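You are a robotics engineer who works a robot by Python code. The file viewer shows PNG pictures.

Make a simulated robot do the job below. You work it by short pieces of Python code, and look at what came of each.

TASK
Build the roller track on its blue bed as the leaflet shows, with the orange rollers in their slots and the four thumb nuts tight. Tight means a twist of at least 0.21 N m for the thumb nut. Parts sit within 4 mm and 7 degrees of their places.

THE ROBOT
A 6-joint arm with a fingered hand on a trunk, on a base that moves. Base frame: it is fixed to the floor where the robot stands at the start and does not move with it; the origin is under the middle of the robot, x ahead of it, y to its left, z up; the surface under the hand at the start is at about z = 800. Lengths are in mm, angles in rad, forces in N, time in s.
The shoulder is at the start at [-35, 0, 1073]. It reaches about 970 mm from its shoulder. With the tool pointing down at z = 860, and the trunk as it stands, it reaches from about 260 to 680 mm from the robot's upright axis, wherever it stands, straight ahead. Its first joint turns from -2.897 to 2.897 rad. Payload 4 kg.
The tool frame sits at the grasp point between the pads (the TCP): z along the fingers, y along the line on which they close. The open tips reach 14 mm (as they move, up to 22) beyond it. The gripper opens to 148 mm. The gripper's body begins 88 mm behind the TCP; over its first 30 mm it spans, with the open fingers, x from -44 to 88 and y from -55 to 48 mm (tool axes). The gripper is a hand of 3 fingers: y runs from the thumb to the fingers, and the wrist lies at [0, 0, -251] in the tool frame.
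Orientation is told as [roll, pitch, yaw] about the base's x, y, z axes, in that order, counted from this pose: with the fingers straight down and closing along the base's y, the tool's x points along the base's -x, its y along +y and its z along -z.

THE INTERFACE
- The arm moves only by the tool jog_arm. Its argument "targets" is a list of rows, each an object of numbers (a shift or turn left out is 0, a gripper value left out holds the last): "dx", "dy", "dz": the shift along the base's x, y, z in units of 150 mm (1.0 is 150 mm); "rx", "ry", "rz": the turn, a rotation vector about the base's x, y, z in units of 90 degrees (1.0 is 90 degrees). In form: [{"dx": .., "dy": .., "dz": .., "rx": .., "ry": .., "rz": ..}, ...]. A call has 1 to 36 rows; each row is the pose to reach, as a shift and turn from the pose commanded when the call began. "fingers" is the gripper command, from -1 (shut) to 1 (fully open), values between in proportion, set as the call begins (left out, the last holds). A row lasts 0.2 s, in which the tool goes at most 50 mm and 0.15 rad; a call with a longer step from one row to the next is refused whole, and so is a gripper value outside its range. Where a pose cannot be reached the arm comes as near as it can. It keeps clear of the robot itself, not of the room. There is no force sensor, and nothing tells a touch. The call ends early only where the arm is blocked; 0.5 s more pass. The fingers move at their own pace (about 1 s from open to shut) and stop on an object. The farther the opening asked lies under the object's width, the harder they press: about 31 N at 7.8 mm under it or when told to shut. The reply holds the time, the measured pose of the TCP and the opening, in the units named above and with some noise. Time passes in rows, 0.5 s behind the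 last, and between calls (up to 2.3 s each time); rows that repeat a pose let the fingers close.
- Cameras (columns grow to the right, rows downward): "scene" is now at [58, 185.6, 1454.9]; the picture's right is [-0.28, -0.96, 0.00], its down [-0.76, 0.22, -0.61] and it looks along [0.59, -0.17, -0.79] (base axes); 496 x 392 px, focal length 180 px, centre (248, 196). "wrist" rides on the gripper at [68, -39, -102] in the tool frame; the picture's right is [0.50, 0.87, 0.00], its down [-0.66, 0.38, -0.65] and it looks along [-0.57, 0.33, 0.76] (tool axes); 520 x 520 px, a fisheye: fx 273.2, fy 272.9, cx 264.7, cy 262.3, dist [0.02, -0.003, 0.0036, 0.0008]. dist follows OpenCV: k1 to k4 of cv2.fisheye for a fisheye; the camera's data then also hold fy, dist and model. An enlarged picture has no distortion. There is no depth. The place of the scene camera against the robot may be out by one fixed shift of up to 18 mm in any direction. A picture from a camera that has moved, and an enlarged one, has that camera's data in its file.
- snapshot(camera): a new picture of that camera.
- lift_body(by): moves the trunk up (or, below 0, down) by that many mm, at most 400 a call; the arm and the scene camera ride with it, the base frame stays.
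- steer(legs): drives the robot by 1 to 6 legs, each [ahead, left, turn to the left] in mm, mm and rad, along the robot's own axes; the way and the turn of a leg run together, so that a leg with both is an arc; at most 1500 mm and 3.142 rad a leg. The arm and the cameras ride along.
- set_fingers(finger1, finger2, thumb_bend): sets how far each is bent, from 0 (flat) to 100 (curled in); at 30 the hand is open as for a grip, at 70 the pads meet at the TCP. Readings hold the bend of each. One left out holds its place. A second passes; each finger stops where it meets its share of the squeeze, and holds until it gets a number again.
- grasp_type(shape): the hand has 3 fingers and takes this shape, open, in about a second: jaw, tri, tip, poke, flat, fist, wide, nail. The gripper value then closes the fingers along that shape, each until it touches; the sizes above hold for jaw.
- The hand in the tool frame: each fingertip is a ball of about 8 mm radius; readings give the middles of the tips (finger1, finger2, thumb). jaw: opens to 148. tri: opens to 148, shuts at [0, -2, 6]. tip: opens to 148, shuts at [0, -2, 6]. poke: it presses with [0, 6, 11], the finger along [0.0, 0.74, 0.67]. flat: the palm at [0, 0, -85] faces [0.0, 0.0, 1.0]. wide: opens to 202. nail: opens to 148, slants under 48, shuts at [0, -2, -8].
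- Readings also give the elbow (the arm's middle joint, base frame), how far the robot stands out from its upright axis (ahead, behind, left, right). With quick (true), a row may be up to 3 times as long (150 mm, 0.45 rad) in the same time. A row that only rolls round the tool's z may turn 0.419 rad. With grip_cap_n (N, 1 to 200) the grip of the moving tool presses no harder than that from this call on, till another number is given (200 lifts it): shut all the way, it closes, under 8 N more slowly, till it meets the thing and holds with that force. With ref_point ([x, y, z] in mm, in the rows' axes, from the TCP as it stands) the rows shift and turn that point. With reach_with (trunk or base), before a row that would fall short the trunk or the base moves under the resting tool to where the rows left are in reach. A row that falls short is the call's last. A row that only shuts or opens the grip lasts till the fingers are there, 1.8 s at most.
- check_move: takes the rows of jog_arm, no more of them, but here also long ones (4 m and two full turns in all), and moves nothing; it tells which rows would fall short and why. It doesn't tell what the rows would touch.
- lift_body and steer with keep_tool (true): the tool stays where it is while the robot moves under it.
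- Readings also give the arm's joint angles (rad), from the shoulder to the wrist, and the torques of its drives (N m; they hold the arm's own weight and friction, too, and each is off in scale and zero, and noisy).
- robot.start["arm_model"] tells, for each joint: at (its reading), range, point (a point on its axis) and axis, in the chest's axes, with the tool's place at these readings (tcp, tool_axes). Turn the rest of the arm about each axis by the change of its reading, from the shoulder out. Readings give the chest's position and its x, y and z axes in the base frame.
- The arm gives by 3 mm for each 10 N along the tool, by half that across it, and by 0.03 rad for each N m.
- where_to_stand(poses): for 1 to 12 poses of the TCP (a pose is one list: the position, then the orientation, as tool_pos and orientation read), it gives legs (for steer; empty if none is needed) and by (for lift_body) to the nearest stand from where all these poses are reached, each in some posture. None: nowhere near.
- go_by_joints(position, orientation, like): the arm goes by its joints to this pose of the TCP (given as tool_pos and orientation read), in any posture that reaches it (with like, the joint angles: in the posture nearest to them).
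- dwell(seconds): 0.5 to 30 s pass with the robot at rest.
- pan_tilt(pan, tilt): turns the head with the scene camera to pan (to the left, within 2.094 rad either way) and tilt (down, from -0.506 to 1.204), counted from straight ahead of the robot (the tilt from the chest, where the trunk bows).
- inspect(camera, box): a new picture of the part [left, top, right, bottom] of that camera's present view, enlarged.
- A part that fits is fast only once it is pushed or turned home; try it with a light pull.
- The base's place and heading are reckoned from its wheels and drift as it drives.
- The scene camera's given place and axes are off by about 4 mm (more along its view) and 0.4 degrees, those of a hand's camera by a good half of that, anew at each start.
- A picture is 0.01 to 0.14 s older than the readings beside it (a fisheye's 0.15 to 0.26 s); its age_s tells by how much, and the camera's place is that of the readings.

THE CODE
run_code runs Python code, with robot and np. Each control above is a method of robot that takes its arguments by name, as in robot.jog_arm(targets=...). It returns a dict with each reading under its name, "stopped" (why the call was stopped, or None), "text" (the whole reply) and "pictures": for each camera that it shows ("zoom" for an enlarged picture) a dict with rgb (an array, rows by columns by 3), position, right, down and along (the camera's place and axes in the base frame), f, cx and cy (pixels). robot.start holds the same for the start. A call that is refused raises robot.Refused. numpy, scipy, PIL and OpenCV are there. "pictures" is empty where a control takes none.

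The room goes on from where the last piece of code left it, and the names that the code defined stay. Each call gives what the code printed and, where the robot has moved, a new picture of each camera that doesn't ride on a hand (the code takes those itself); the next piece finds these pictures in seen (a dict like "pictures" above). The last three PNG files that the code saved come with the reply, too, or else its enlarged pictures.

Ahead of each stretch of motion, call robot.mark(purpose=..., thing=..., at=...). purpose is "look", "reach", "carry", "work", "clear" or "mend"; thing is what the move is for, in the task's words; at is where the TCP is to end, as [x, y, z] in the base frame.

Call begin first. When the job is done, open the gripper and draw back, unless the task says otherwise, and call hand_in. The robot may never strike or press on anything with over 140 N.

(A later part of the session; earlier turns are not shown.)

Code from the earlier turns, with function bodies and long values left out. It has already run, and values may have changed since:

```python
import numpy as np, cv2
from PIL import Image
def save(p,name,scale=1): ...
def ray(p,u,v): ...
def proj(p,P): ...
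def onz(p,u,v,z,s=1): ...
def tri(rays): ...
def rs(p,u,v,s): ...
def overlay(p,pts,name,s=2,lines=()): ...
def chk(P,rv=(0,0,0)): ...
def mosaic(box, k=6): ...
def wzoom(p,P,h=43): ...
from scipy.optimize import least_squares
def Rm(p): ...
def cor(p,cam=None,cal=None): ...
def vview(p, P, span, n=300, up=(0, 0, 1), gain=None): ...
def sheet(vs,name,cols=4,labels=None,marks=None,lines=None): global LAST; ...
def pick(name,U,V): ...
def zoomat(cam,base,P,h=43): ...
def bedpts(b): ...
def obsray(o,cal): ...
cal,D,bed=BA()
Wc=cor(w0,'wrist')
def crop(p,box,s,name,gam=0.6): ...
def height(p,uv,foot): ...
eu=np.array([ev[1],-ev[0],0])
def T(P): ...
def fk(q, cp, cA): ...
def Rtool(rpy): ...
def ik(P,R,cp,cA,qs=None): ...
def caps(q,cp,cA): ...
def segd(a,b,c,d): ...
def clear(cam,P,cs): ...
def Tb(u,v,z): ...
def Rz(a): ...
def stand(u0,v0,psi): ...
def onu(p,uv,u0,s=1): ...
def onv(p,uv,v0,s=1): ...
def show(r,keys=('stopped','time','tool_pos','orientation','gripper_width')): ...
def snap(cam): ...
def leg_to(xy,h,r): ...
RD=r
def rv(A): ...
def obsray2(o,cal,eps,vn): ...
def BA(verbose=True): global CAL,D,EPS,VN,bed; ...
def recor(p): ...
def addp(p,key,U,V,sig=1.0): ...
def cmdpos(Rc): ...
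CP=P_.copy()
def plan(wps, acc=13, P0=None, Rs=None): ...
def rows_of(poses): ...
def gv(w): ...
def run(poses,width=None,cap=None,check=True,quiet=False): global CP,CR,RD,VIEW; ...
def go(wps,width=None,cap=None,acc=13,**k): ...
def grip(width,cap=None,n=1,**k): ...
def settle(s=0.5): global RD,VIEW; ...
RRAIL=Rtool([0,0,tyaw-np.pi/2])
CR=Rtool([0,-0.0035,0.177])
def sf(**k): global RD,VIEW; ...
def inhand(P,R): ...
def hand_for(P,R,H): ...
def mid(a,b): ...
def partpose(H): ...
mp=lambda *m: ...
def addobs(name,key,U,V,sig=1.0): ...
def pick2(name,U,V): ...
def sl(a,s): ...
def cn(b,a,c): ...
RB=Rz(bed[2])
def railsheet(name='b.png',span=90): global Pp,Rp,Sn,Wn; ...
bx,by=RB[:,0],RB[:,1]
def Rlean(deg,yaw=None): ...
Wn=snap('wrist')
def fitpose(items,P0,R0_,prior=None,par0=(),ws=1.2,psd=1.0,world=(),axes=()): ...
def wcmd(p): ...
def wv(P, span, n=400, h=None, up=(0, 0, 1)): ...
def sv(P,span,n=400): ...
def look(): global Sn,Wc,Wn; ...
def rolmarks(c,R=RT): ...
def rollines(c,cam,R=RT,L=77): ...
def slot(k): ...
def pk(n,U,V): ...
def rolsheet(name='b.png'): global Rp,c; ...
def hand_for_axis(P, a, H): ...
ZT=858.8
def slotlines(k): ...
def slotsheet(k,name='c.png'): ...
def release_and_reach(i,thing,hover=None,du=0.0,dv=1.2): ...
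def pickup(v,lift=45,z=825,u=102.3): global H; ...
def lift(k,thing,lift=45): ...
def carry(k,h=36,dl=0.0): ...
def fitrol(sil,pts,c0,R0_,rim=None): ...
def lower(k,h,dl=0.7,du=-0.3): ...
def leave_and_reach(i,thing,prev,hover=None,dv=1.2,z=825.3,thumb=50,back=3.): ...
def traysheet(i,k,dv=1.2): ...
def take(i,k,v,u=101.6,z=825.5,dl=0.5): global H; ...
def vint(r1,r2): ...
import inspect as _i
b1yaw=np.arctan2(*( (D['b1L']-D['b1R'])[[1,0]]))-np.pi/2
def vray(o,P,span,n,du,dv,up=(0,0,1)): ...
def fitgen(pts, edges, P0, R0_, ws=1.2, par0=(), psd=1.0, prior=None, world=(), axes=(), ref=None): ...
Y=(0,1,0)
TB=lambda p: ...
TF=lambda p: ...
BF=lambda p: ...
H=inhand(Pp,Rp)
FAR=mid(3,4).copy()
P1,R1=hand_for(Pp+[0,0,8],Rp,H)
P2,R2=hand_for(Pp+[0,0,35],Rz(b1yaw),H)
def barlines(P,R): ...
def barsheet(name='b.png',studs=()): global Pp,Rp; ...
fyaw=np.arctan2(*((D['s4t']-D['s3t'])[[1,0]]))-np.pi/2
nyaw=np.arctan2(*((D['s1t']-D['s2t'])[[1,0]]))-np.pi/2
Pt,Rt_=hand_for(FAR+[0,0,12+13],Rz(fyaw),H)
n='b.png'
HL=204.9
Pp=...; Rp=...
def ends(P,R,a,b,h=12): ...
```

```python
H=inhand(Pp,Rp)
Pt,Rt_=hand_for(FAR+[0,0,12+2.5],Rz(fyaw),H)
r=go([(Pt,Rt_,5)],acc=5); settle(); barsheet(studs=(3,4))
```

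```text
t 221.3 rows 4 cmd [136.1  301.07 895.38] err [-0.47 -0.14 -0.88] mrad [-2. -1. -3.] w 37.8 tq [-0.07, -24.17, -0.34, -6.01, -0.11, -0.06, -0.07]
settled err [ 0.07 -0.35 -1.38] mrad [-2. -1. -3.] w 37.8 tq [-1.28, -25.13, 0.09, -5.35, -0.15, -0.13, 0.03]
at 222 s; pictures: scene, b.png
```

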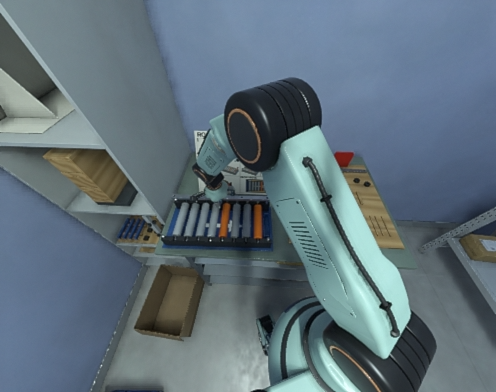

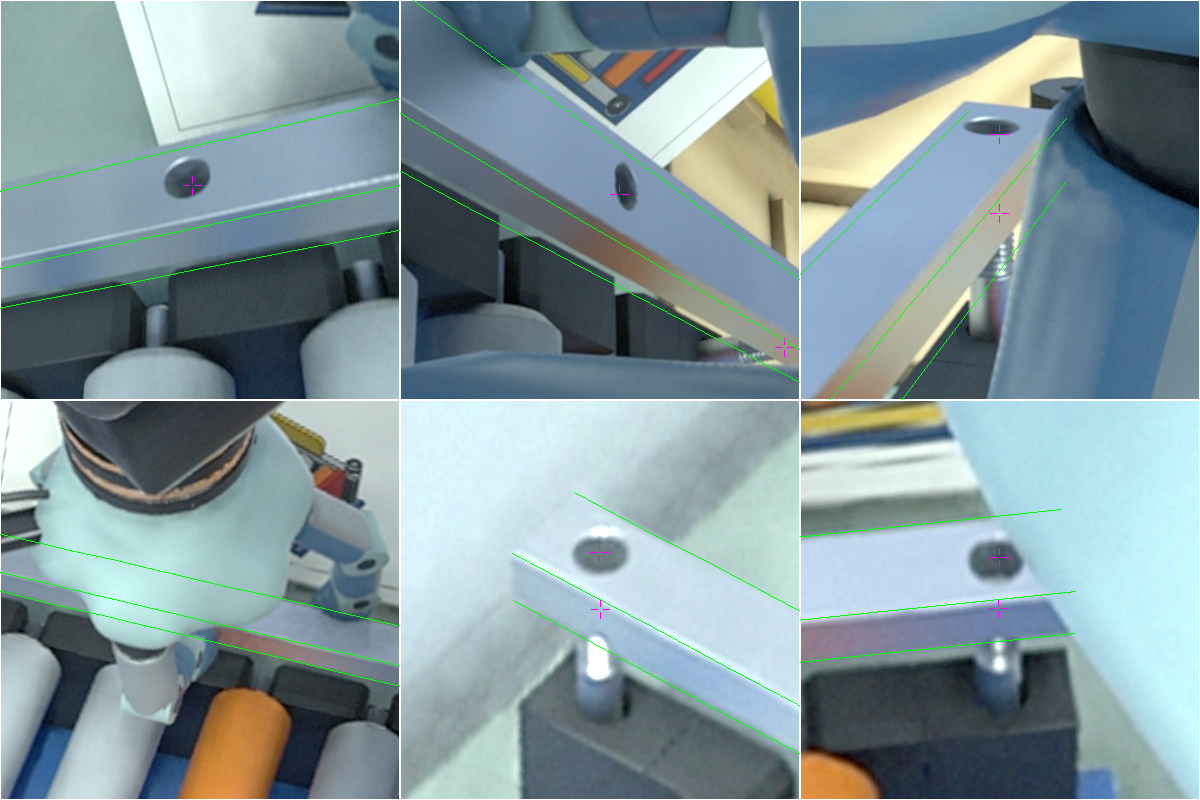

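```python
Pt,Rt_=hand_for(np.r_[FAR[:2],ZT+12+2.5]-0.2*by,Rz(fyaw),H)
r=go([(Pt+[0,0,18],Rt_,4,2),(Pt,None,5.5)],acc=4); settle(); print(RD['fingertips']); barsheet(studs=(3,4))
```

```text
t 223.3 rows 7 cmd [136.11 300.87 869.69] err [-0.45  1.08  3.31] mrad [ 9. -6. -2.] w 37.8 tq [0.33, -20.0, -0.25, -3.44, -0.11, 0.54, 0.01]
settled err [-0.45  1.08  3.21] mrad [ 9. -7. -2.] w 37.7 tq [0.33, -20.24, -0.05, -3.31, -0.21, 0.47, 0.0]
[[44.8, 30.1, 6.0], [-44.7, 29.6, 6.9], [-0.3, 2.8, -1.0]]
at 224 s; pictures: scene, b.png
```

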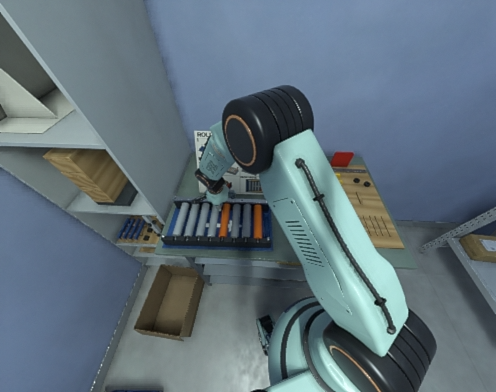

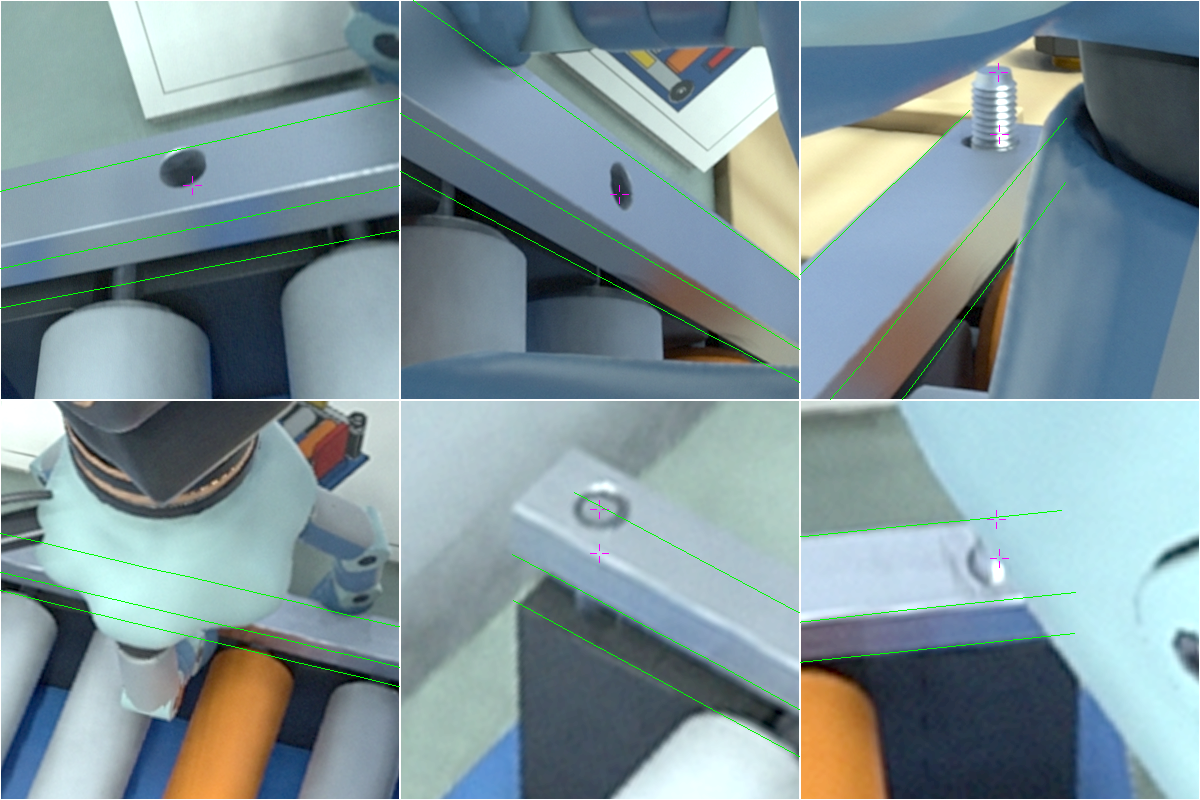

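```python
vs=[sv(D['s4t']-[0,0,6],36,500),sv(D['s3t']-[0,0,8],36,500),wv(D['s3t']-[0,0,8],36,500,h=30),sv(D['s1t']-[0,0,12],36,500)]
sheet(vs,'a.png',cols=2,marks=[[D['s4t']],[D['s3t']],[D['s3t']],[D['s1t']]])
n='b.png'
Pq,Rq=fitgen([(n,183,168,(0,94,0)),(n,621,186,(0,-94,0)),(n,990,144,(0,-HL,0)),(n,600,509,(0,HL,0)),(n,512,507,(-8.9,217,0)),(n,573,448,(8.9,217,0))],
 [(n,5,168,TB,Y),(n,320,101,TB,Y),(n,5,247,TF,Y),(n,395,172,TF,Y),(n,5,286,BF,Y),(n,395,218,BF,Y),(n,560,92,TB,Y),(n,790,263,TB,Y),(n,405,96,TF,Y),(n,790,332,TF,Y),(n,405,158,BF,Y),(n,650,290,BF,Y),(n,820,536,TB,Y),(n,820,660,BF,Y),(n,1030,638,BF,Y),(n,700,660,BF,Y)],
 Pp,Rp,par0=[17.8,11.8],psd=0.3,world=[(n,995,72,D['s3t'])])
ends(Pq,Rq,'s4t','s3t')
```

```text
pose [153.25 303.25 877.08] turn mrad [25.  2. -3.] wrist shift [0.88 1.1  1.66] [ 5.6 -0.5 -7.2] par [17.82 11.76] sd [0.44 0.6  0.47] [ 5. 18.  3.]
res [0.1, 0.1, 0.5, 0.1, 0.2, 0.1, 0.4, 0.5, 0.0, 0.7, 0.4, 0.7, 0.1, 1.1, 0.1, 1.2, 0.1, 0.8, 0.3, 0.4, 0.1, 0.0, 0.4]
s4t [  1.72   1.52 -14.35]
s3t [  0.67   1.65 -24.47]
at 224 s; pictures: a.png
```

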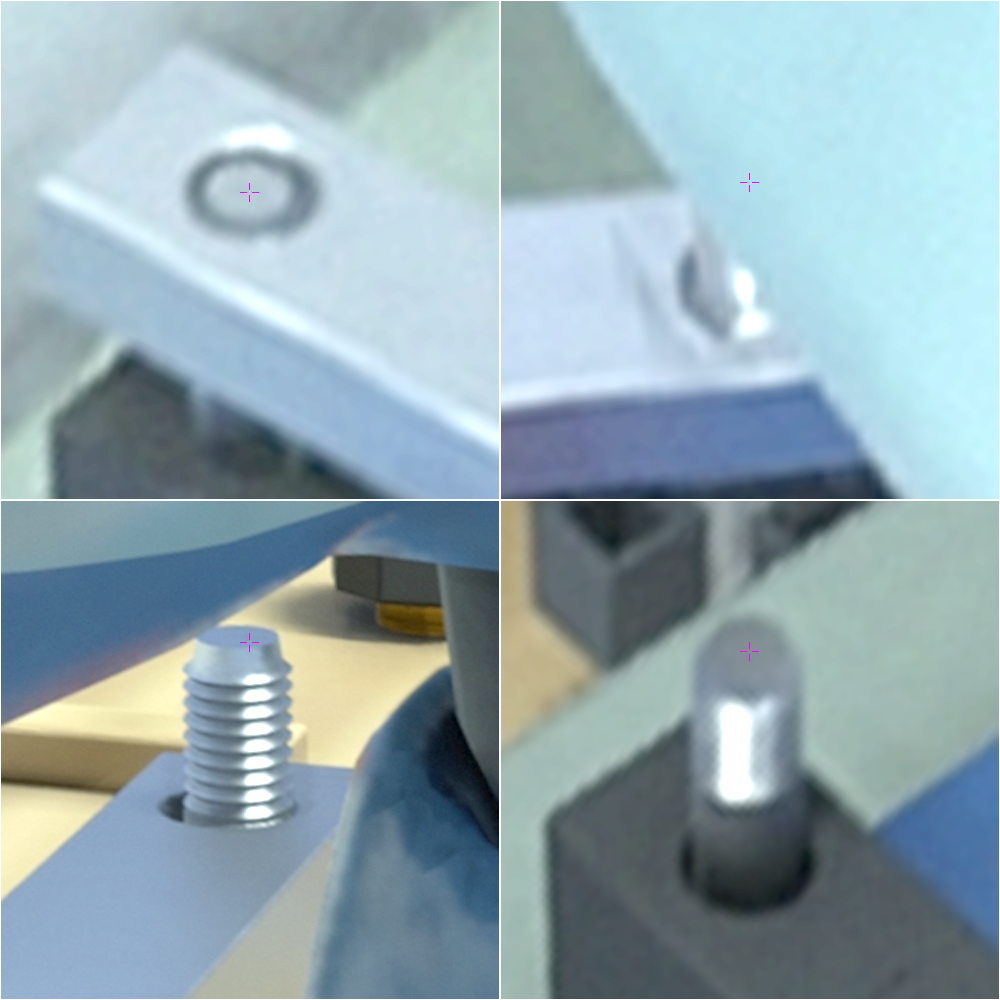

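```python
robot.mark(purpose='work',thing='steel bar',at=(CP-2*bx).round().tolist())
C0=CP.copy()
r=go([(C0+[0,0,2.5]-0.8*bx-0.4*by,None,1.5,0.5),(C0+[0,0,2]-2.2*bx-0.8*by,None,1.0,0.5),(C0+[0,0,-0.5]-2.2*bx-0.8*by,None,1.5)],acc=2); settle(); print(RD['fingertips']); barsheet(studs=(3,4))
```

```text
t 225.3 rows 6 cmd [133.93 300.01 869.19] err [ 0.96 -0.11  1.11] mrad [-0. -1. -4.] w 37.7 tq [-2.25, -22.57, -0.51, -3.93, 0.1, 0.26, 0.05]
settled err [ 0.96 -0.11  0.91] mrad [ 3.  1. -2.] w 37.7 tq [-2.68, -22.99, -0.58, -3.81, 0.08, 0.32, 0.03]
[[44.8, 30.1, 6.0], [-44.7, 29.6, 6.9], [-0.3, 2.8, -1.0]]
at 226 s; pictures: scene, b.png
```

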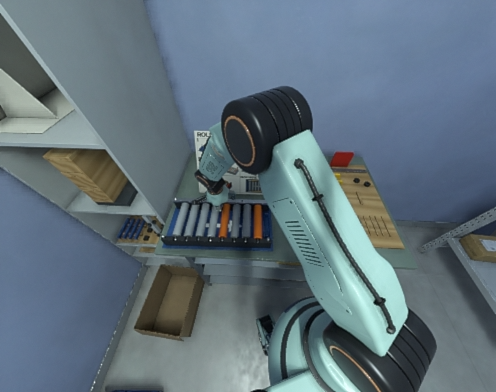

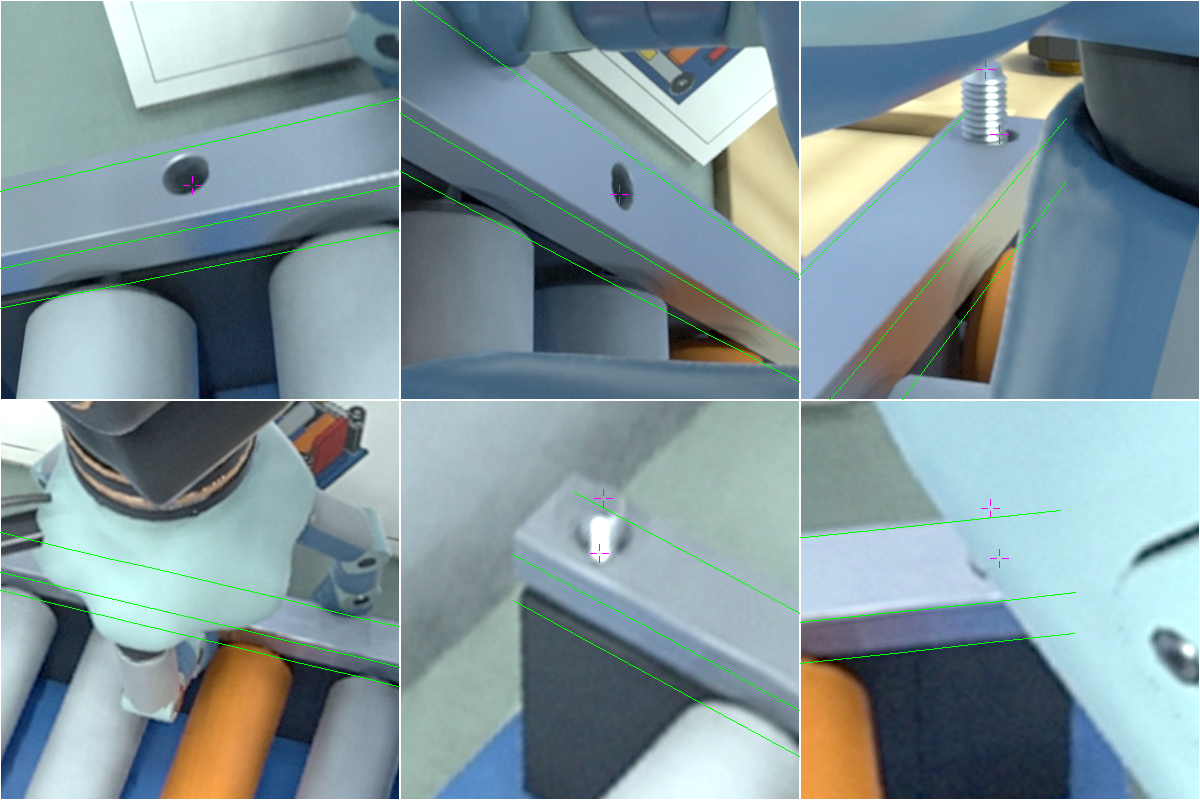

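```python
vs=[sv(Tb(482,-320,845),170,600),sv(Tb(445,-380,812),170,600)]
sheet(vs,'a.png',cols=2)
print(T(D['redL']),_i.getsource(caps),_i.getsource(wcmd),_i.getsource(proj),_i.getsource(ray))
import json; print(robot.start['arm_model'])
```

```text
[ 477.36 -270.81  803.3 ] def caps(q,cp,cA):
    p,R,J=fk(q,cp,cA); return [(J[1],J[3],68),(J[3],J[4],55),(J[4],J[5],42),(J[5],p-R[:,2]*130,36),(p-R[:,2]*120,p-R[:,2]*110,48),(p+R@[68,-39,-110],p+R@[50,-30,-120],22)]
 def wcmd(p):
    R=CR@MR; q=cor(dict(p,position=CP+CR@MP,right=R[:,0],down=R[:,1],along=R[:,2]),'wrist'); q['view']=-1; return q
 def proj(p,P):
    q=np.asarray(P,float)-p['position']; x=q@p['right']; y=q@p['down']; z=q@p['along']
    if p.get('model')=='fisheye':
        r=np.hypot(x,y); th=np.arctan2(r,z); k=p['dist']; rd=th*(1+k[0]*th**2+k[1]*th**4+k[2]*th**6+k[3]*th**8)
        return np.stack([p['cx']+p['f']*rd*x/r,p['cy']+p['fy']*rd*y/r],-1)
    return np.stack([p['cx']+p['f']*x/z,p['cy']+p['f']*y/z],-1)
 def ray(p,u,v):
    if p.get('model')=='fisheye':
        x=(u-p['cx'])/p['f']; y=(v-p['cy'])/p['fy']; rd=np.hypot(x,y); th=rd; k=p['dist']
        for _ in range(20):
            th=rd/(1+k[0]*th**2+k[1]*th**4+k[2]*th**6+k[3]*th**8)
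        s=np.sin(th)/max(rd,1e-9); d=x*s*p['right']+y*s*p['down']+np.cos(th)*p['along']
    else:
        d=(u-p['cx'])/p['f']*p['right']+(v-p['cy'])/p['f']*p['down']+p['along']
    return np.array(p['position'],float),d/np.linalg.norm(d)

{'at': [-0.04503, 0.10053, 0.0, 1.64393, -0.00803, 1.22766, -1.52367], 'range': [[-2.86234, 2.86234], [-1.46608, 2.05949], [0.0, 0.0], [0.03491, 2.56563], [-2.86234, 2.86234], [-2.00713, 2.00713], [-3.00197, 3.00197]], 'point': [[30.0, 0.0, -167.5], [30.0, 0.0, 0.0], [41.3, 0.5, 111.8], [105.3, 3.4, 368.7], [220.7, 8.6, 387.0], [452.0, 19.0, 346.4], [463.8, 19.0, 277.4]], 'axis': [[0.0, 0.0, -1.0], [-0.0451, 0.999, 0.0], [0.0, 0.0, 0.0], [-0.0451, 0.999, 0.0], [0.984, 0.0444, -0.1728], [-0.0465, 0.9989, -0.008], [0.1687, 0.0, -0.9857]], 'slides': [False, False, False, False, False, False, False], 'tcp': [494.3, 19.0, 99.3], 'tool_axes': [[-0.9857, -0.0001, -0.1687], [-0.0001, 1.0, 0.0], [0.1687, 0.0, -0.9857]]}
at 226 s; pictures: a.png
```

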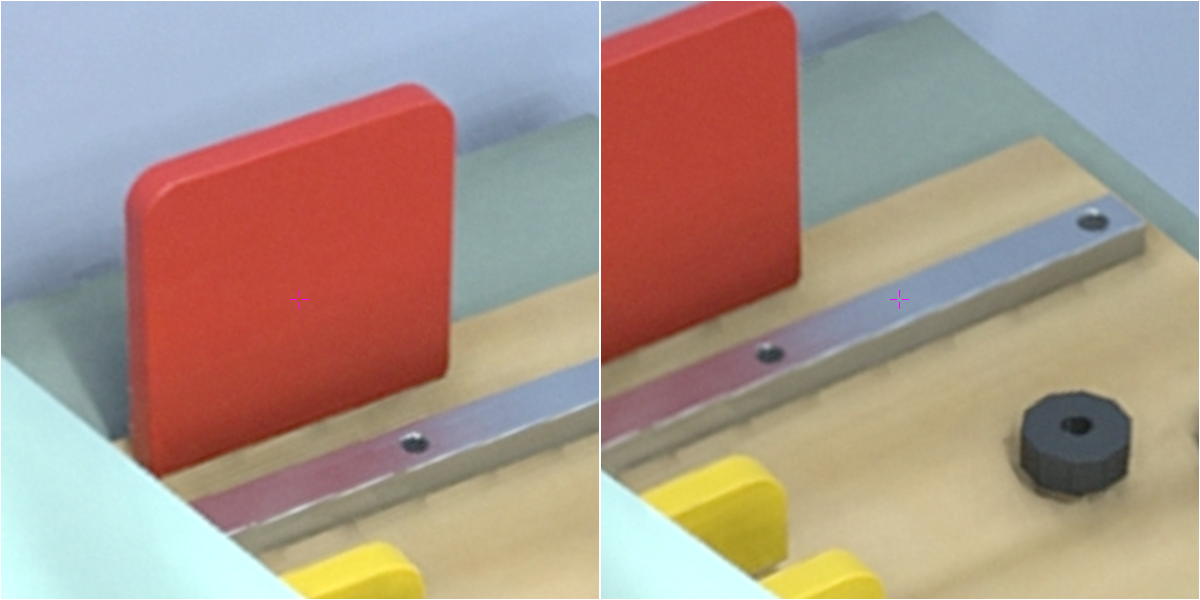

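```python
def pz(n,U,V,z):
    _,o,d=pick2(n,U,V); return o+d*(z-o[2])/d[2]
def pu(n,U,V,u):
    _,o,d=pick2(n,U,V); t=(u-T(o)[0])/(d@eu); return o+d*t
n='a.png'
for U,V in[(165,474),(300,425),(443,376),(797,282)]: print(T(pz(n,U,V,802.3)))
for U,V in[(415,442),(769,353),(1093,220)]: print('hole',T(pz(n,U,V,814.3)))
for U,V in[(148,400),(142,220),(454,130),(450,300),(175,181),(300,139),(420,99)]: print('front',T(pu(n,U,V,478.5)))
for U,V in[(150,165),(400,84),(126,215),(131,400)]: print('back',T(pu(n,U,V,490.5)))
# hand geometry: wrist views in tool frame
look()
tp=lambda *m: CP+CR@np.array(m,float)
ft=np.array(RD['fingertips'])
Image.fromarray(Wn['rgb']).resize((1040,1040),Image.BICUBIC).save('w.png')
vs=[wv(tp(*ft[i])-CR[:,2]*20,110,500,up=-CR[:,2]) for i in range(3)]+[sv(tp(0,0,-30),200,500)]
sheet(vs,'c.png',cols=2,marks=[[tp(*f) for f in ft]]*4)
```

```text
[ 478.99 -274.03  802.3 ]
[ 479.4  -318.66  802.3 ]
[ 478.63 -366.76  802.3 ]
[ 479.13 -367.52  802.3 ]
hole [ 442.92 -335.06  814.3 ]
hole [ 442.8  -334.54  814.3 ]
hole [ 442.13 -446.03  814.3 ]
front [ 478.5  -268.99  831.06]
front [ 478.5  -268.68  892.51]
front [ 478.5  -368.2   888.55]
front [ 478.5  -368.4   829.37]
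front [ 478.5  -279.05  901.74]
front [ 478.5  -318.13  902.29]
front [ 478.5  -356.7   902.73]
back [ 490.5  -277.83  900.35]
back [ 490.5  -357.52  900.69]
back [ 490.5  -270.02  886.48]
back [ 490.5 -269.8  822.8]
at 226 s; pictures: w.png, c.png
```

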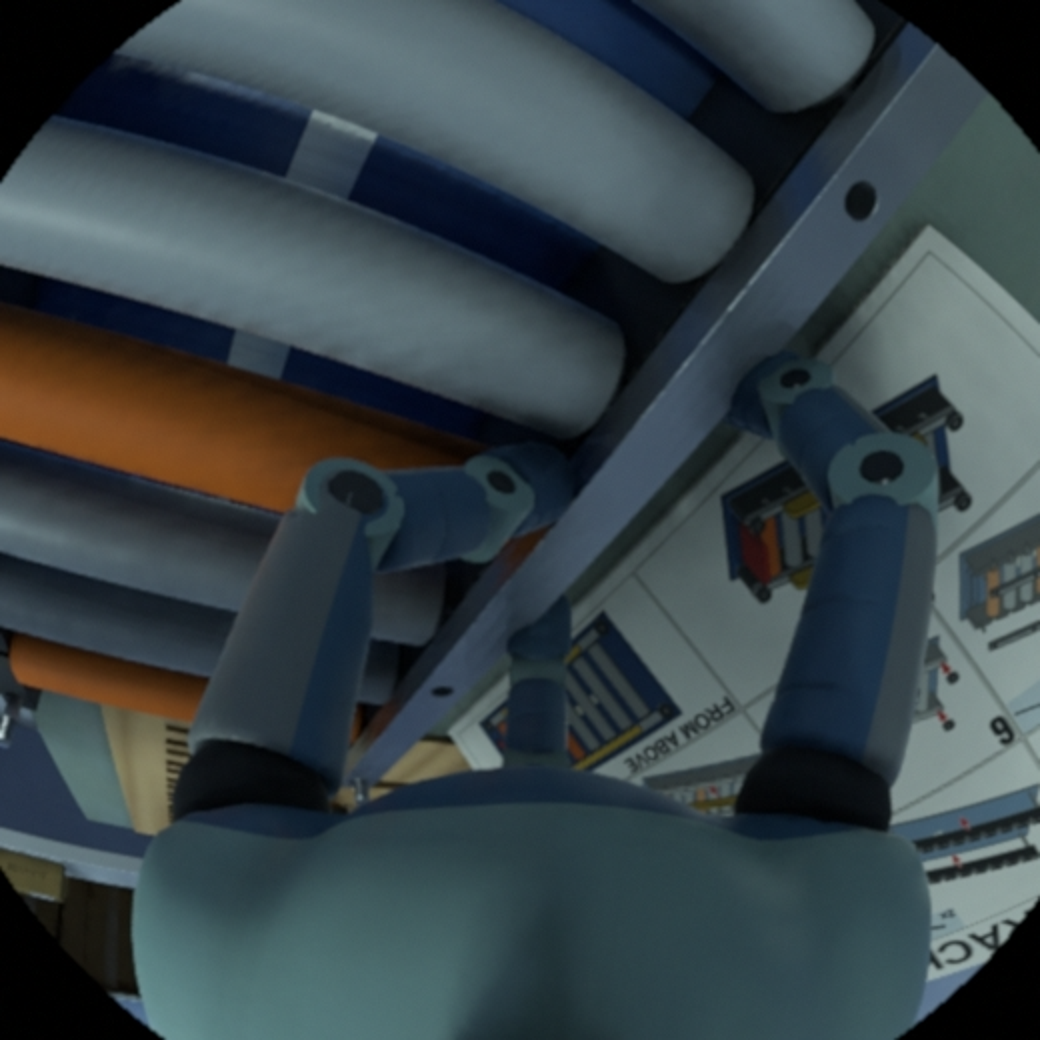

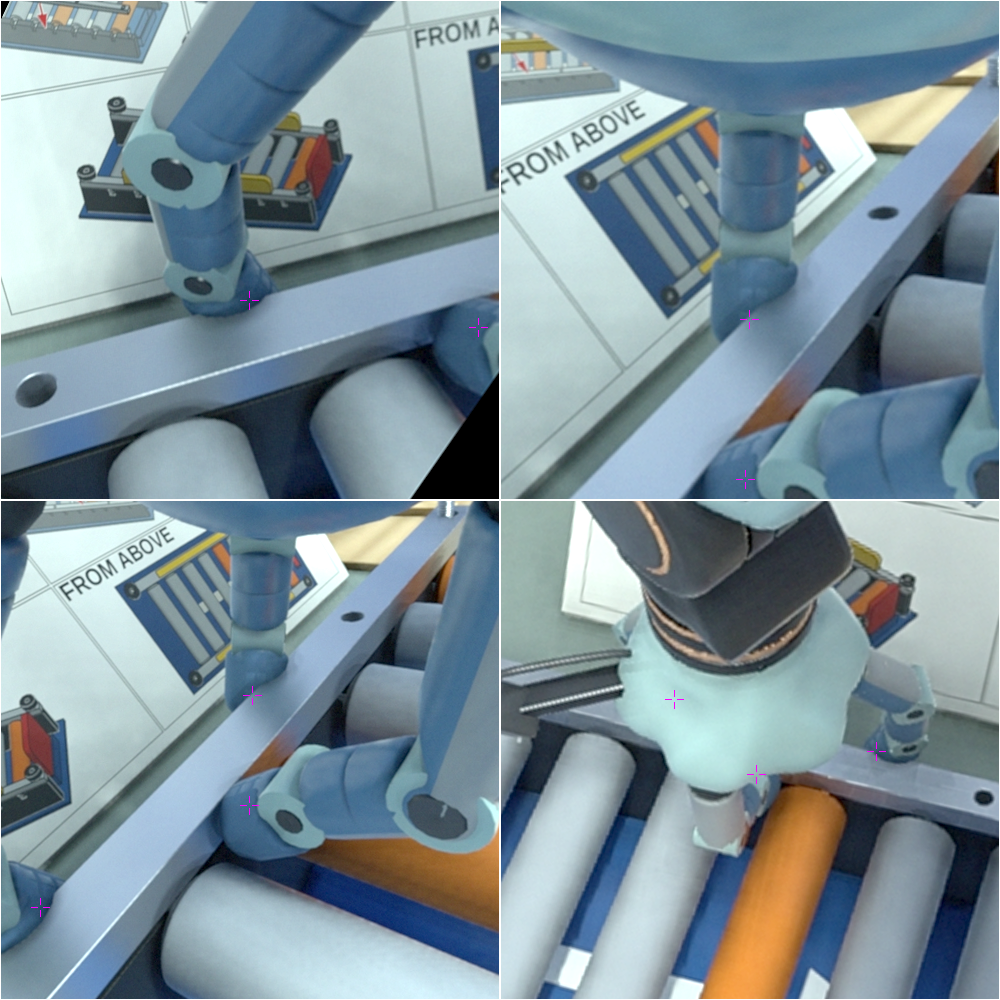

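```python
def tool_ray(U,V,s=2):
    o,d=ray(Wc,(U+.5)/s-.5,(V+.5)/s-.5); return CR.T@(o-CP),CR.T@d
def onfinger(U,V,ang,off):
    e=np.array([np.cos(ang),np.sin(ang),0]); t=np.array([-np.sin(ang),np.cos(ang),0]); o,d=tool_ray(U,V); off=off*np.sign(o@t); P=o+d*(off-o@t)/(d@t); return np.array([P@e,P[2]]).round(1)
for off in (9,11):
    print(off,'f1 b45',[onfinger(U,V,np.radians(32),off) for U,V in[(882,467),(795,377),(935,470),(830,470)]])
    print(off,'th b76',[onfinger(U,V,-np.pi/2,off) for U,V in[(355,491),(502,483),(300,490),(400,510)]])
    print(off,'f1 b49.5',[onfinger(U,V,np.radians(30),off) for U,V in[(823,464),(728,385)]],'th b65',[onfinger(U,V,-np.pi/2,off) for U,V in[(264,463),(397,420)]])
print('sil f1 49.5',[onfinger(U,V,np.radians(30),0) for U,V in[(700,353),(670,353),(648,366),(637,397),(650,425),(700,443)]])
print('sil th 65',[onfinger(U,V,-np.pi/2,0) for U,V in[(400,380),(425,373),(452,383),(466,412),(457,444),(428,466)]])
print('base f1',[onfinger(U,V,np.radians(30),0) for U,V in[(750,760),(890,770)]],'th',[onfinger(U,V,-np.pi/2,0) for U,V in[(170,760),(323,760)]])
o,d=tool_ray(496,590); o2,d2=tool_ray(564,590); e=np.array([np.cos(np.radians(150)),np.sin(np.radians(150)),0])
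print([ (o+d*(42-o@e)/(d@e)).round(1) for o,d in (tool_ray(496,590),tool_ray(564,590),tool_ray(530,538))])
```

```text
9 f1 b45 [array([ 64.8, -43.4]), array([ 62.9, -11.5]), array([ 71.8, -48.3]), array([ 57.2, -39.7])]
9 th b76 [array([ 38.6, -36. ]), array([ 12.5, -16.5]), array([ 46.6, -40.9]), array([ 30.6, -36. ])]
9 f1 b49.5 [array([ 56.5, -39.9]), array([50.1, -7.8])] th b65 [array([ 53.8, -38.5]), array([ 36.3, -11.5])]
11 f1 b45 [array([ 63.9, -45.4]), array([ 62. , -14.5]), array([ 70.7, -50.1]), array([ 56.5, -41.8])]
11 th b76 [array([ 38.6, -38.3]), array([ 13.4, -19.4]), array([ 46.4, -43. ]), array([ 30.9, -38.3])]
11 f1 b49.5 [array([ 55.9, -42.1]), array([ 49.7, -11. ])] th b65 [array([ 53.3, -40.7]), array([ 36.4, -14.6])]
sil f1 49.5 [array([50.3, 26.8]), array([43.2, 34. ]), array([36.2, 32.4]), array([30.4, 19.1]), array([31.2,  4.5]), array([40. , -9.8])]
sil th 65 [array([38.9, 20.4]), array([33.5, 29.9]), array([25.5, 31.5]), array([19.9, 19.9]), array([20.6,  4. ]), array([25.9, -8.9])]
base f1 [array([ 31.5, -76.7]), array([ 47.9, -84.2])] th [array([ 49.2, -83.4]), array([ 31.1, -76.5])]
[array([-41.7,  11.7,   5.7]), array([-31.6,  29.3,   5.8]), array([-36.7,  20.5,  28.8])]
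at 226 s; pictures: none, as the robot has not moved
```

```python
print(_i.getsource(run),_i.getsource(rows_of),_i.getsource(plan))
for u in (400,420,440,470,500):
    P=Tb(u,-240,820); 
    r=robot.check_move(targets=rows_of([(CP+[0,0,80],CR),(P+[0,0,100],RRAIL),(P,RRAIL)])) if True else None
    print(u,r['text'][:420])
```

```text
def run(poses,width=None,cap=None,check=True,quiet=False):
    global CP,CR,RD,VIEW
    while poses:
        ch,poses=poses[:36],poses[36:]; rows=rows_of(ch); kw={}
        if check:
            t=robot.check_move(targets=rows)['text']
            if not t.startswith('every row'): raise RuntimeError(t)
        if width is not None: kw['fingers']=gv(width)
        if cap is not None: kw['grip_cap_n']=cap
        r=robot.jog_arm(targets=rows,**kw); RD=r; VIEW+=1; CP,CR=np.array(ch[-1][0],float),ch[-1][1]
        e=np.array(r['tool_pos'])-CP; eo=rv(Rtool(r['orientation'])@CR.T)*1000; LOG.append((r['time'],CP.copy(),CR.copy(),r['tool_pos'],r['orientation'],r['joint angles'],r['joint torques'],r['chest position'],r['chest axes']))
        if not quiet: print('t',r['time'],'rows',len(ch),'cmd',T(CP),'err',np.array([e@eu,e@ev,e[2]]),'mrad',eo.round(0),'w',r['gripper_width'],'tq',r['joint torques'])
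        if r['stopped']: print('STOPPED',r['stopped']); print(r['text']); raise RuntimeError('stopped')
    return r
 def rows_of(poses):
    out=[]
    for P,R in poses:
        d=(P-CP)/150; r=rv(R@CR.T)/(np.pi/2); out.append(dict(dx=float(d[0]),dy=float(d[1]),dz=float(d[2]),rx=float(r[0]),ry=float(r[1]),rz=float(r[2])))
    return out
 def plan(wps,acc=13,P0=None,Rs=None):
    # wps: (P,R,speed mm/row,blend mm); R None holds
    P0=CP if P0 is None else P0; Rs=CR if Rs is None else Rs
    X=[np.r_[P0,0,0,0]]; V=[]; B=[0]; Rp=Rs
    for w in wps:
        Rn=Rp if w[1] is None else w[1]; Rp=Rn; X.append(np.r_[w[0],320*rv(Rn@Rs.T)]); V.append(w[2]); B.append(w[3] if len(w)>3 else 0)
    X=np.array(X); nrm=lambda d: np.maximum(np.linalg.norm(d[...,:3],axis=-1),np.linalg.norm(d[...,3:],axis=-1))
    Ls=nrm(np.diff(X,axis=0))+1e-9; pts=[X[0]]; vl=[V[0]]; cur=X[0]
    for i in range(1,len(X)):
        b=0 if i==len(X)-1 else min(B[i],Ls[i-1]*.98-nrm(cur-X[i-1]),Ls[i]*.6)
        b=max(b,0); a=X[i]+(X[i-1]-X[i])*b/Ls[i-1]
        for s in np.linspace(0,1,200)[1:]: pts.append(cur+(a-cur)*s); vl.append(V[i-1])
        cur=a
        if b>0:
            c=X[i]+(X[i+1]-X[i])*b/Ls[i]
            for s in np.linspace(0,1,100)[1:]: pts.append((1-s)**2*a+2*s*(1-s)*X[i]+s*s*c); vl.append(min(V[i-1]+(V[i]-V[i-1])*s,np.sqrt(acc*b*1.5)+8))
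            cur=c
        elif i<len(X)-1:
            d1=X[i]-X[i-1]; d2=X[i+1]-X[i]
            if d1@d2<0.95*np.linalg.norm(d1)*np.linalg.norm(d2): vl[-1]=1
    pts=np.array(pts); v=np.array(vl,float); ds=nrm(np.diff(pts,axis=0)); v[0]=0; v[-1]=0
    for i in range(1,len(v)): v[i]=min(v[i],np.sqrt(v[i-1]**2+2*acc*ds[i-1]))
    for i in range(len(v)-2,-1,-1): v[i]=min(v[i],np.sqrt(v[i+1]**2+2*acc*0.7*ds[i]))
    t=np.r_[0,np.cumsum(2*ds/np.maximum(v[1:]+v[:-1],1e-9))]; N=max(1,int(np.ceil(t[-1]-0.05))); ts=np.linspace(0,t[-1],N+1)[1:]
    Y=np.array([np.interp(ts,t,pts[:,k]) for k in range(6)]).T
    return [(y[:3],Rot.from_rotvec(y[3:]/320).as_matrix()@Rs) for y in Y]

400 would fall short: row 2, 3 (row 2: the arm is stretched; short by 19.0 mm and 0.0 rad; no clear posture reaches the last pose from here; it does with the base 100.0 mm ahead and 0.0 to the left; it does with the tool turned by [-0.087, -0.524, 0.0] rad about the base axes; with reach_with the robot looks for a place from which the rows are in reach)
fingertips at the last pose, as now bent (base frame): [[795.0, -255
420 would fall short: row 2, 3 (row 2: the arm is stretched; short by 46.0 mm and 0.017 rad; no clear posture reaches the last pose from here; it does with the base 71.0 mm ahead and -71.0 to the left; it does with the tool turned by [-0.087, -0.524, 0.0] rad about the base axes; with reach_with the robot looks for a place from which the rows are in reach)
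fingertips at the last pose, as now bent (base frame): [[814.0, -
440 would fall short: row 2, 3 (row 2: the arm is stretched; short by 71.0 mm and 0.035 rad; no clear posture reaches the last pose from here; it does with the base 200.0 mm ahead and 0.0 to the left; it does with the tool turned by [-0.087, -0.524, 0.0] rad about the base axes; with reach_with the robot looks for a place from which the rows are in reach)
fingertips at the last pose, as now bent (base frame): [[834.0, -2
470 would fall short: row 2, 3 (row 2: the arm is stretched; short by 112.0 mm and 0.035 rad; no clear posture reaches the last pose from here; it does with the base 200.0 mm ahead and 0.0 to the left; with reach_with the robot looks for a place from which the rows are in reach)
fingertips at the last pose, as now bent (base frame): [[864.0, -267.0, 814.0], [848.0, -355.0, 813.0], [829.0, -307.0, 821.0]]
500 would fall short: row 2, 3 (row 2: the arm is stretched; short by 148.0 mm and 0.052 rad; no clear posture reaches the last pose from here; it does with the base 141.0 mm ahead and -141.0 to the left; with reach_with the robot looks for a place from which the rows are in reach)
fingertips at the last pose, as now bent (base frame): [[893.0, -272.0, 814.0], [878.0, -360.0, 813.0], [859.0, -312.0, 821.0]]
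at 226 s; pictures: scene
```

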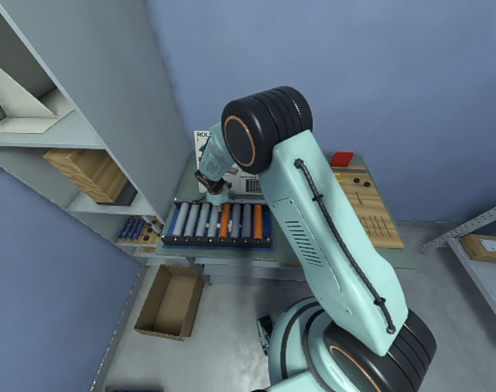

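```python
n='a.png'
for U,V,u in[(788,520,364),(786,555,364),(700,480,364),(735,455,376),(883,590,320)]: print(T(pu(n,U,V,u)))
def okpose(P,R,via=True):
    t=robot.check_move(targets=rows_of([(CP+[0,0,80],CR),(P+[0,0,60]-40*eu,R),(P,R)]))['text']; return t.startswith('every row'),t
def minlean(P,yaw=None,f=None):
    for a in np.arange(4,40,1.):
        if okpose(P,f(a) if f else Rlean(a,yaw))[0]: return a
for v_ in(-240,-310,-320,-334): print(v_,[minlean(Tb(424,v_,z)) for z in(815,870)])
```

```text
[ 364.   -289.53  830.39]
[ 364.   -288.68  818.89]
[ 364.   -263.6   856.02]
[ 376.   -281.49  847.68]
[ 320.   -289.2   838.47]
-240 [np.float64(10.0), np.float64(9.0)]
-310 [np.float64(16.0), np.float64(14.0)]
-320 [np.float64(17.0), np.float64(15.0)]
-334 [np.float64(18.0), np.float64(17.0)]
at 226 s; pictures: scene
```

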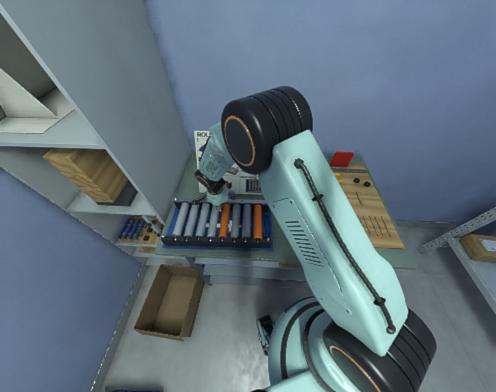

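```python
robot.mark(purpose='clear',thing='steel bar',at=(CP+[0,0,55]).round().tolist())
sf(finger1=37,finger2=37,thumb_bend=75); print(RD['joint torques'],T(np.array(RD['tool_pos'])))
barsheet(studs=(3,4))
```

```text
t 226.8 None [[60.5, 35.5, 5.9], [-59.3, 36.8, 6.8], [0.5, -0.3, 0.5]] [36.0, 36.0, 75.0] 55.7
[-1.64, -23.93, -0.08, -4.65, -0.11, 0.03, -0.02] [134.26 300.6  869.7 ]
at 227 s; pictures: scene, b.png
```

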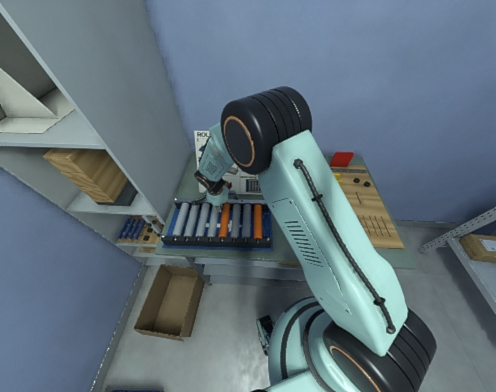

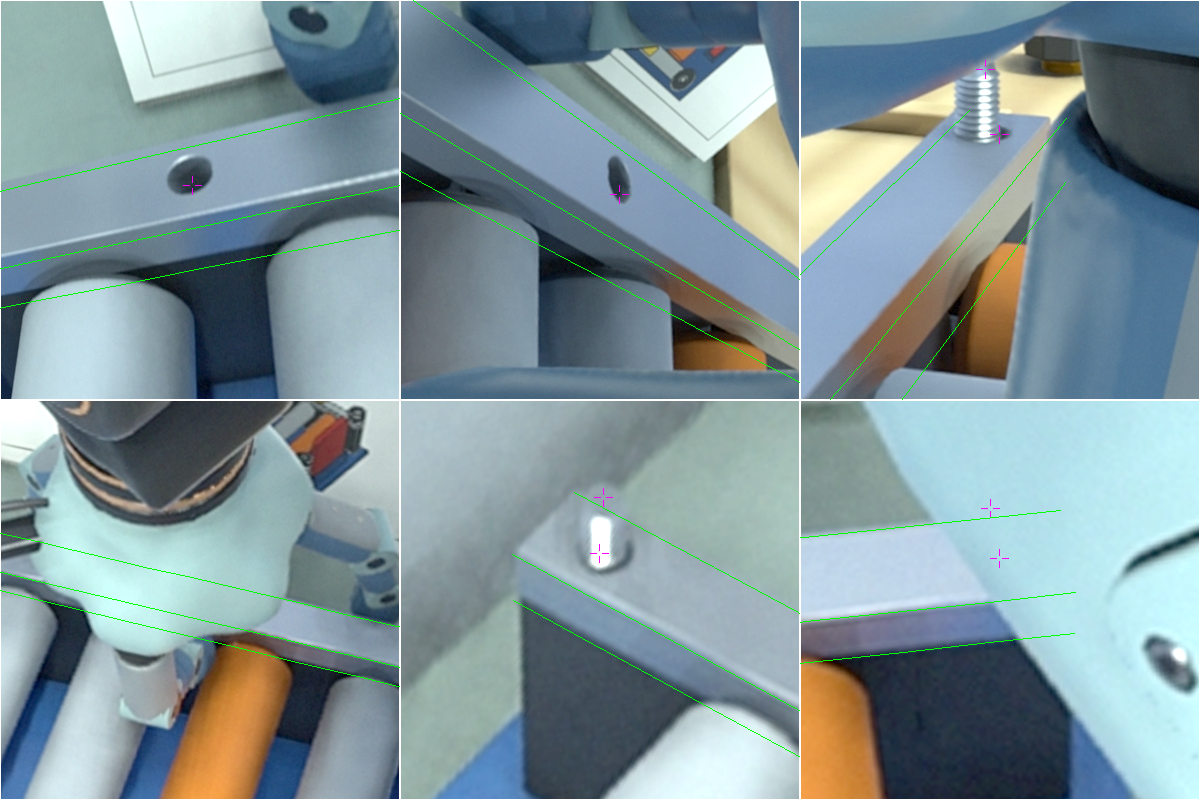

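```python
print('H bar1',H[0]); HB1=H
D['b2L']=Tb(444.3,-35.6,814.3); D['b2R']=Tb(442.0,-445.7,814.3); D['b2h1']=Tb(443.7,-146.6,814.3); D['b2h2']=Tb(442.7,-334.7,814.3)
B2=(D['b2L']+D['b2R'])/2; b2yaw=np.arctan2(*((D['b2L']-D['b2R'])[[1,0]]))-np.pi/2
Rg=Rlean(16.5,b2yaw); Pg=Tb(442.8-22.0,-308,814.0)
robot.mark(purpose='reach',thing='steel bar',at=Pg.round().tolist())
P1=CP-1.5*eu+[0,0,6]
r=go([(P1,None,6,3),(P1+[0,0,52],None,25,25),(Tb(190,-120,928),None,47,90),(Tb(400,-308,905),Rg,47,25),(Pg+[0,0,34]-3*eu,None,18)])
sf(finger1=34,finger2=34,thumb_bend=77); 
look(); tp=lambda *m: CP+CR@np.array(m,float)
vs=[wv(Tb(443,-290,814),140,500,up=eu),wv(D['b2h2'],70,500,up=eu),wv(D['b2R'],70,500),sv(Tb(420,-308,830),200,500)]
sheet(vs,'a.png',cols=2,marks=[[Tb(443,-290,814.3)],[D['b2h2']],[D['b2R']],[D['b2h2']]],lines=[barlines(B2,Rz(b2yaw))[:3] if i in(0,3) else [L[:15] for L in barlines(B2,Rz(b2yaw))] for i in range(4)])
Image.fromarray(Wn['rgb']).resize((1040,1040),Image.BICUBIC).save('w.png')
```

```text
H bar1 [ 0.38 16.39 -0.17]
t 231.9 rows 23 cmd [ 417.8 -308.   848. ] err [ 0.38  0.09 -0.7 ] mrad [-3.  1.  1.] w 54.9 tq [2.22, -31.08, -0.54, -7.01, 0.21, -0.18, -0.03]
t 232.7 None [[64.5, 36.7, 6.1], [-65.7, 37.4, 5.7], [0.2, 4.0, -1.8]] [34.0, 34.0, 77.0] 57.7
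at 233 s; pictures: scene, a.png, w.png
```

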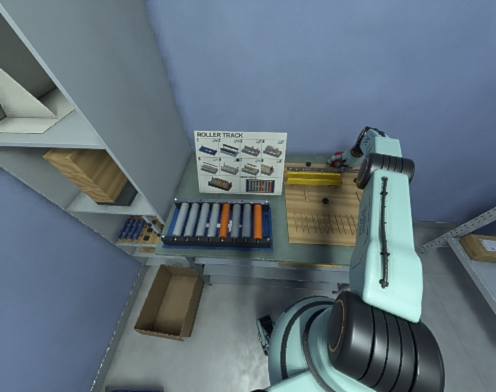

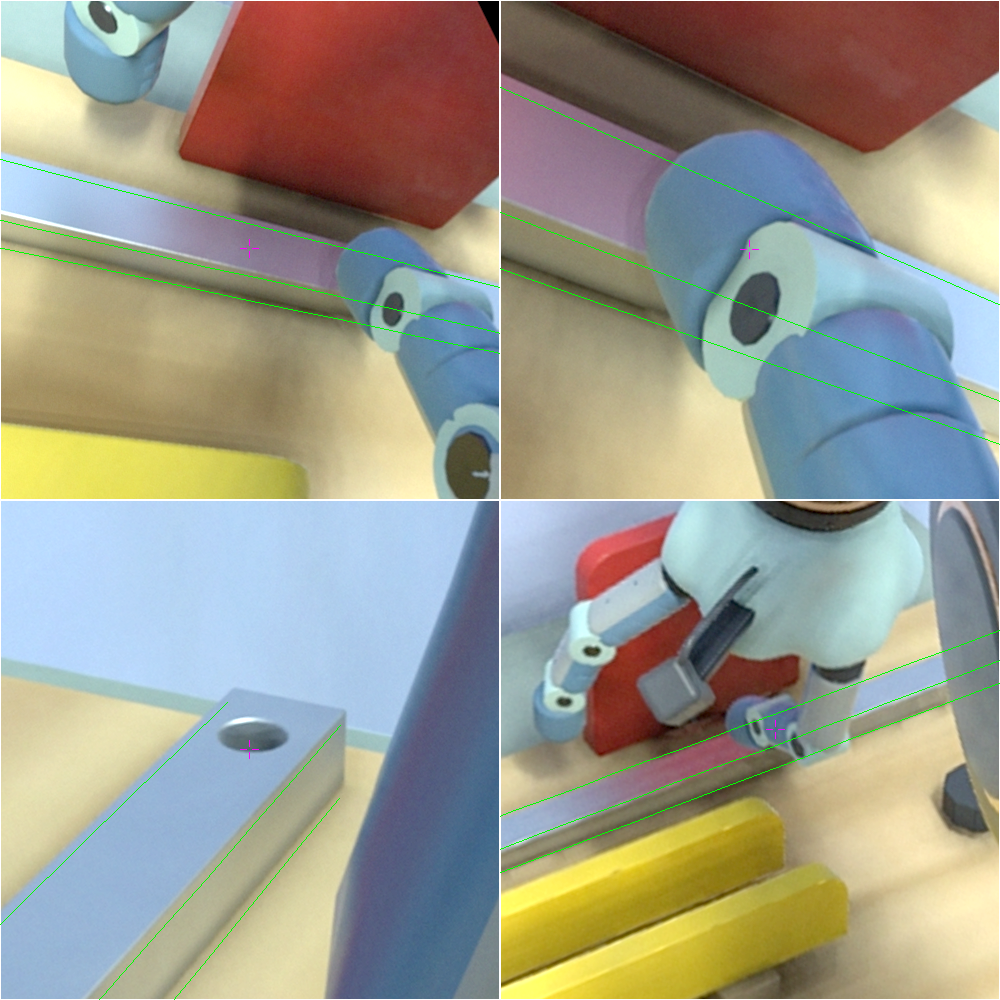

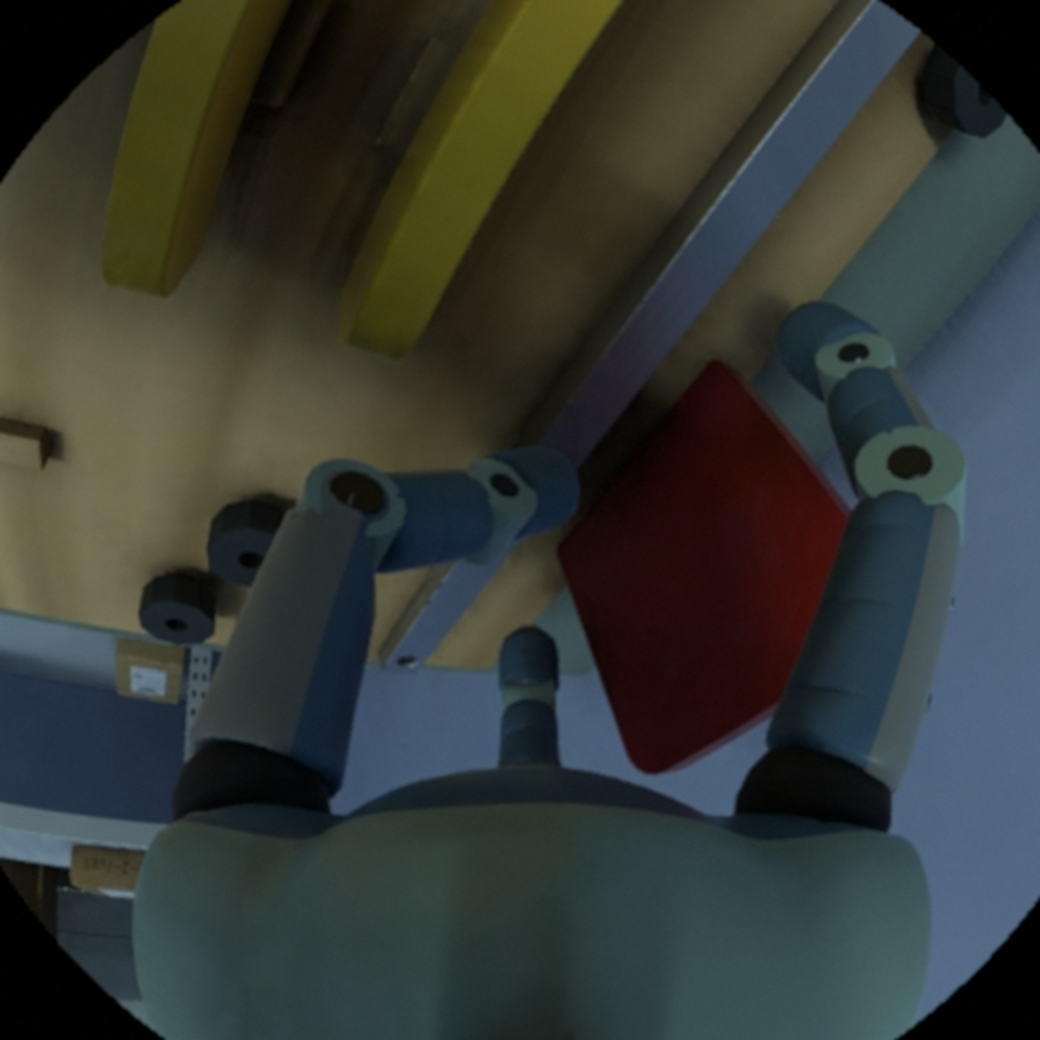

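```python
def fitsph(picks,c0,r0=9.5):
    S=[pick2(*p)[1:] for p in picks]
    s=least_squares(lambda x:[(np.linalg.norm(np.cross(x[:3]-o,d))-x[3])/0.3 for o,d in S]+[(x[3]-r0)/1.0],np.r_[c0,r0]); print('centre in tool',CR.T@(s.x[:3]-CP),'r',s.x[3],'lowest rel TCP',s.x[2]-s.x[3]-CP[2],s.fun.round(1)); return s.x
n='a.png'
fitsph([(n,645,215),(n,660,170),(n,700,140),(n,750,130),(n,790,143),(n,652,265),(n,724,718),(n,735,699),(n,735,740)],tp(0,4,2))
fitsph([(n,65,65),(n,78,94),(n,110,103),(n,140,97),(n,157,70),(n,534,715),(n,545,738),(n,565,744),(n,585,725)],tp(66,38,10))
for U,V in[(181,157),(438,228)]: print(T(pz(n,U,V,802.3)))
print(T(pz(n,305,470,847)),T(pz(n,100,432,847)))
```

```text
centre in tool [-3.5   4.46  7.9 ] r 10.354422695963862 lowest rel TCP -16.661359465707847 [-1.3 -0.5 -1.1  0.2  1.  -0.8  2.  -1.2  2.1  0.9]
centre in tool [66.15 37.17  9.02] r 9.8913326801254 lowest rel TCP -7.97881879539068 [-1.3 -1.5 -6.3 -2.7  1.  -0.4  2.   5.6  3.7  0.4]
[ 482.11 -270.81  802.3 ]
[ 482.49 -372.07  802.3 ]
[ 375.5  -286.48  847.  ] [ 377.72 -252.03  847.  ]
at 233 s; pictures: none, as the robot has not moved
```

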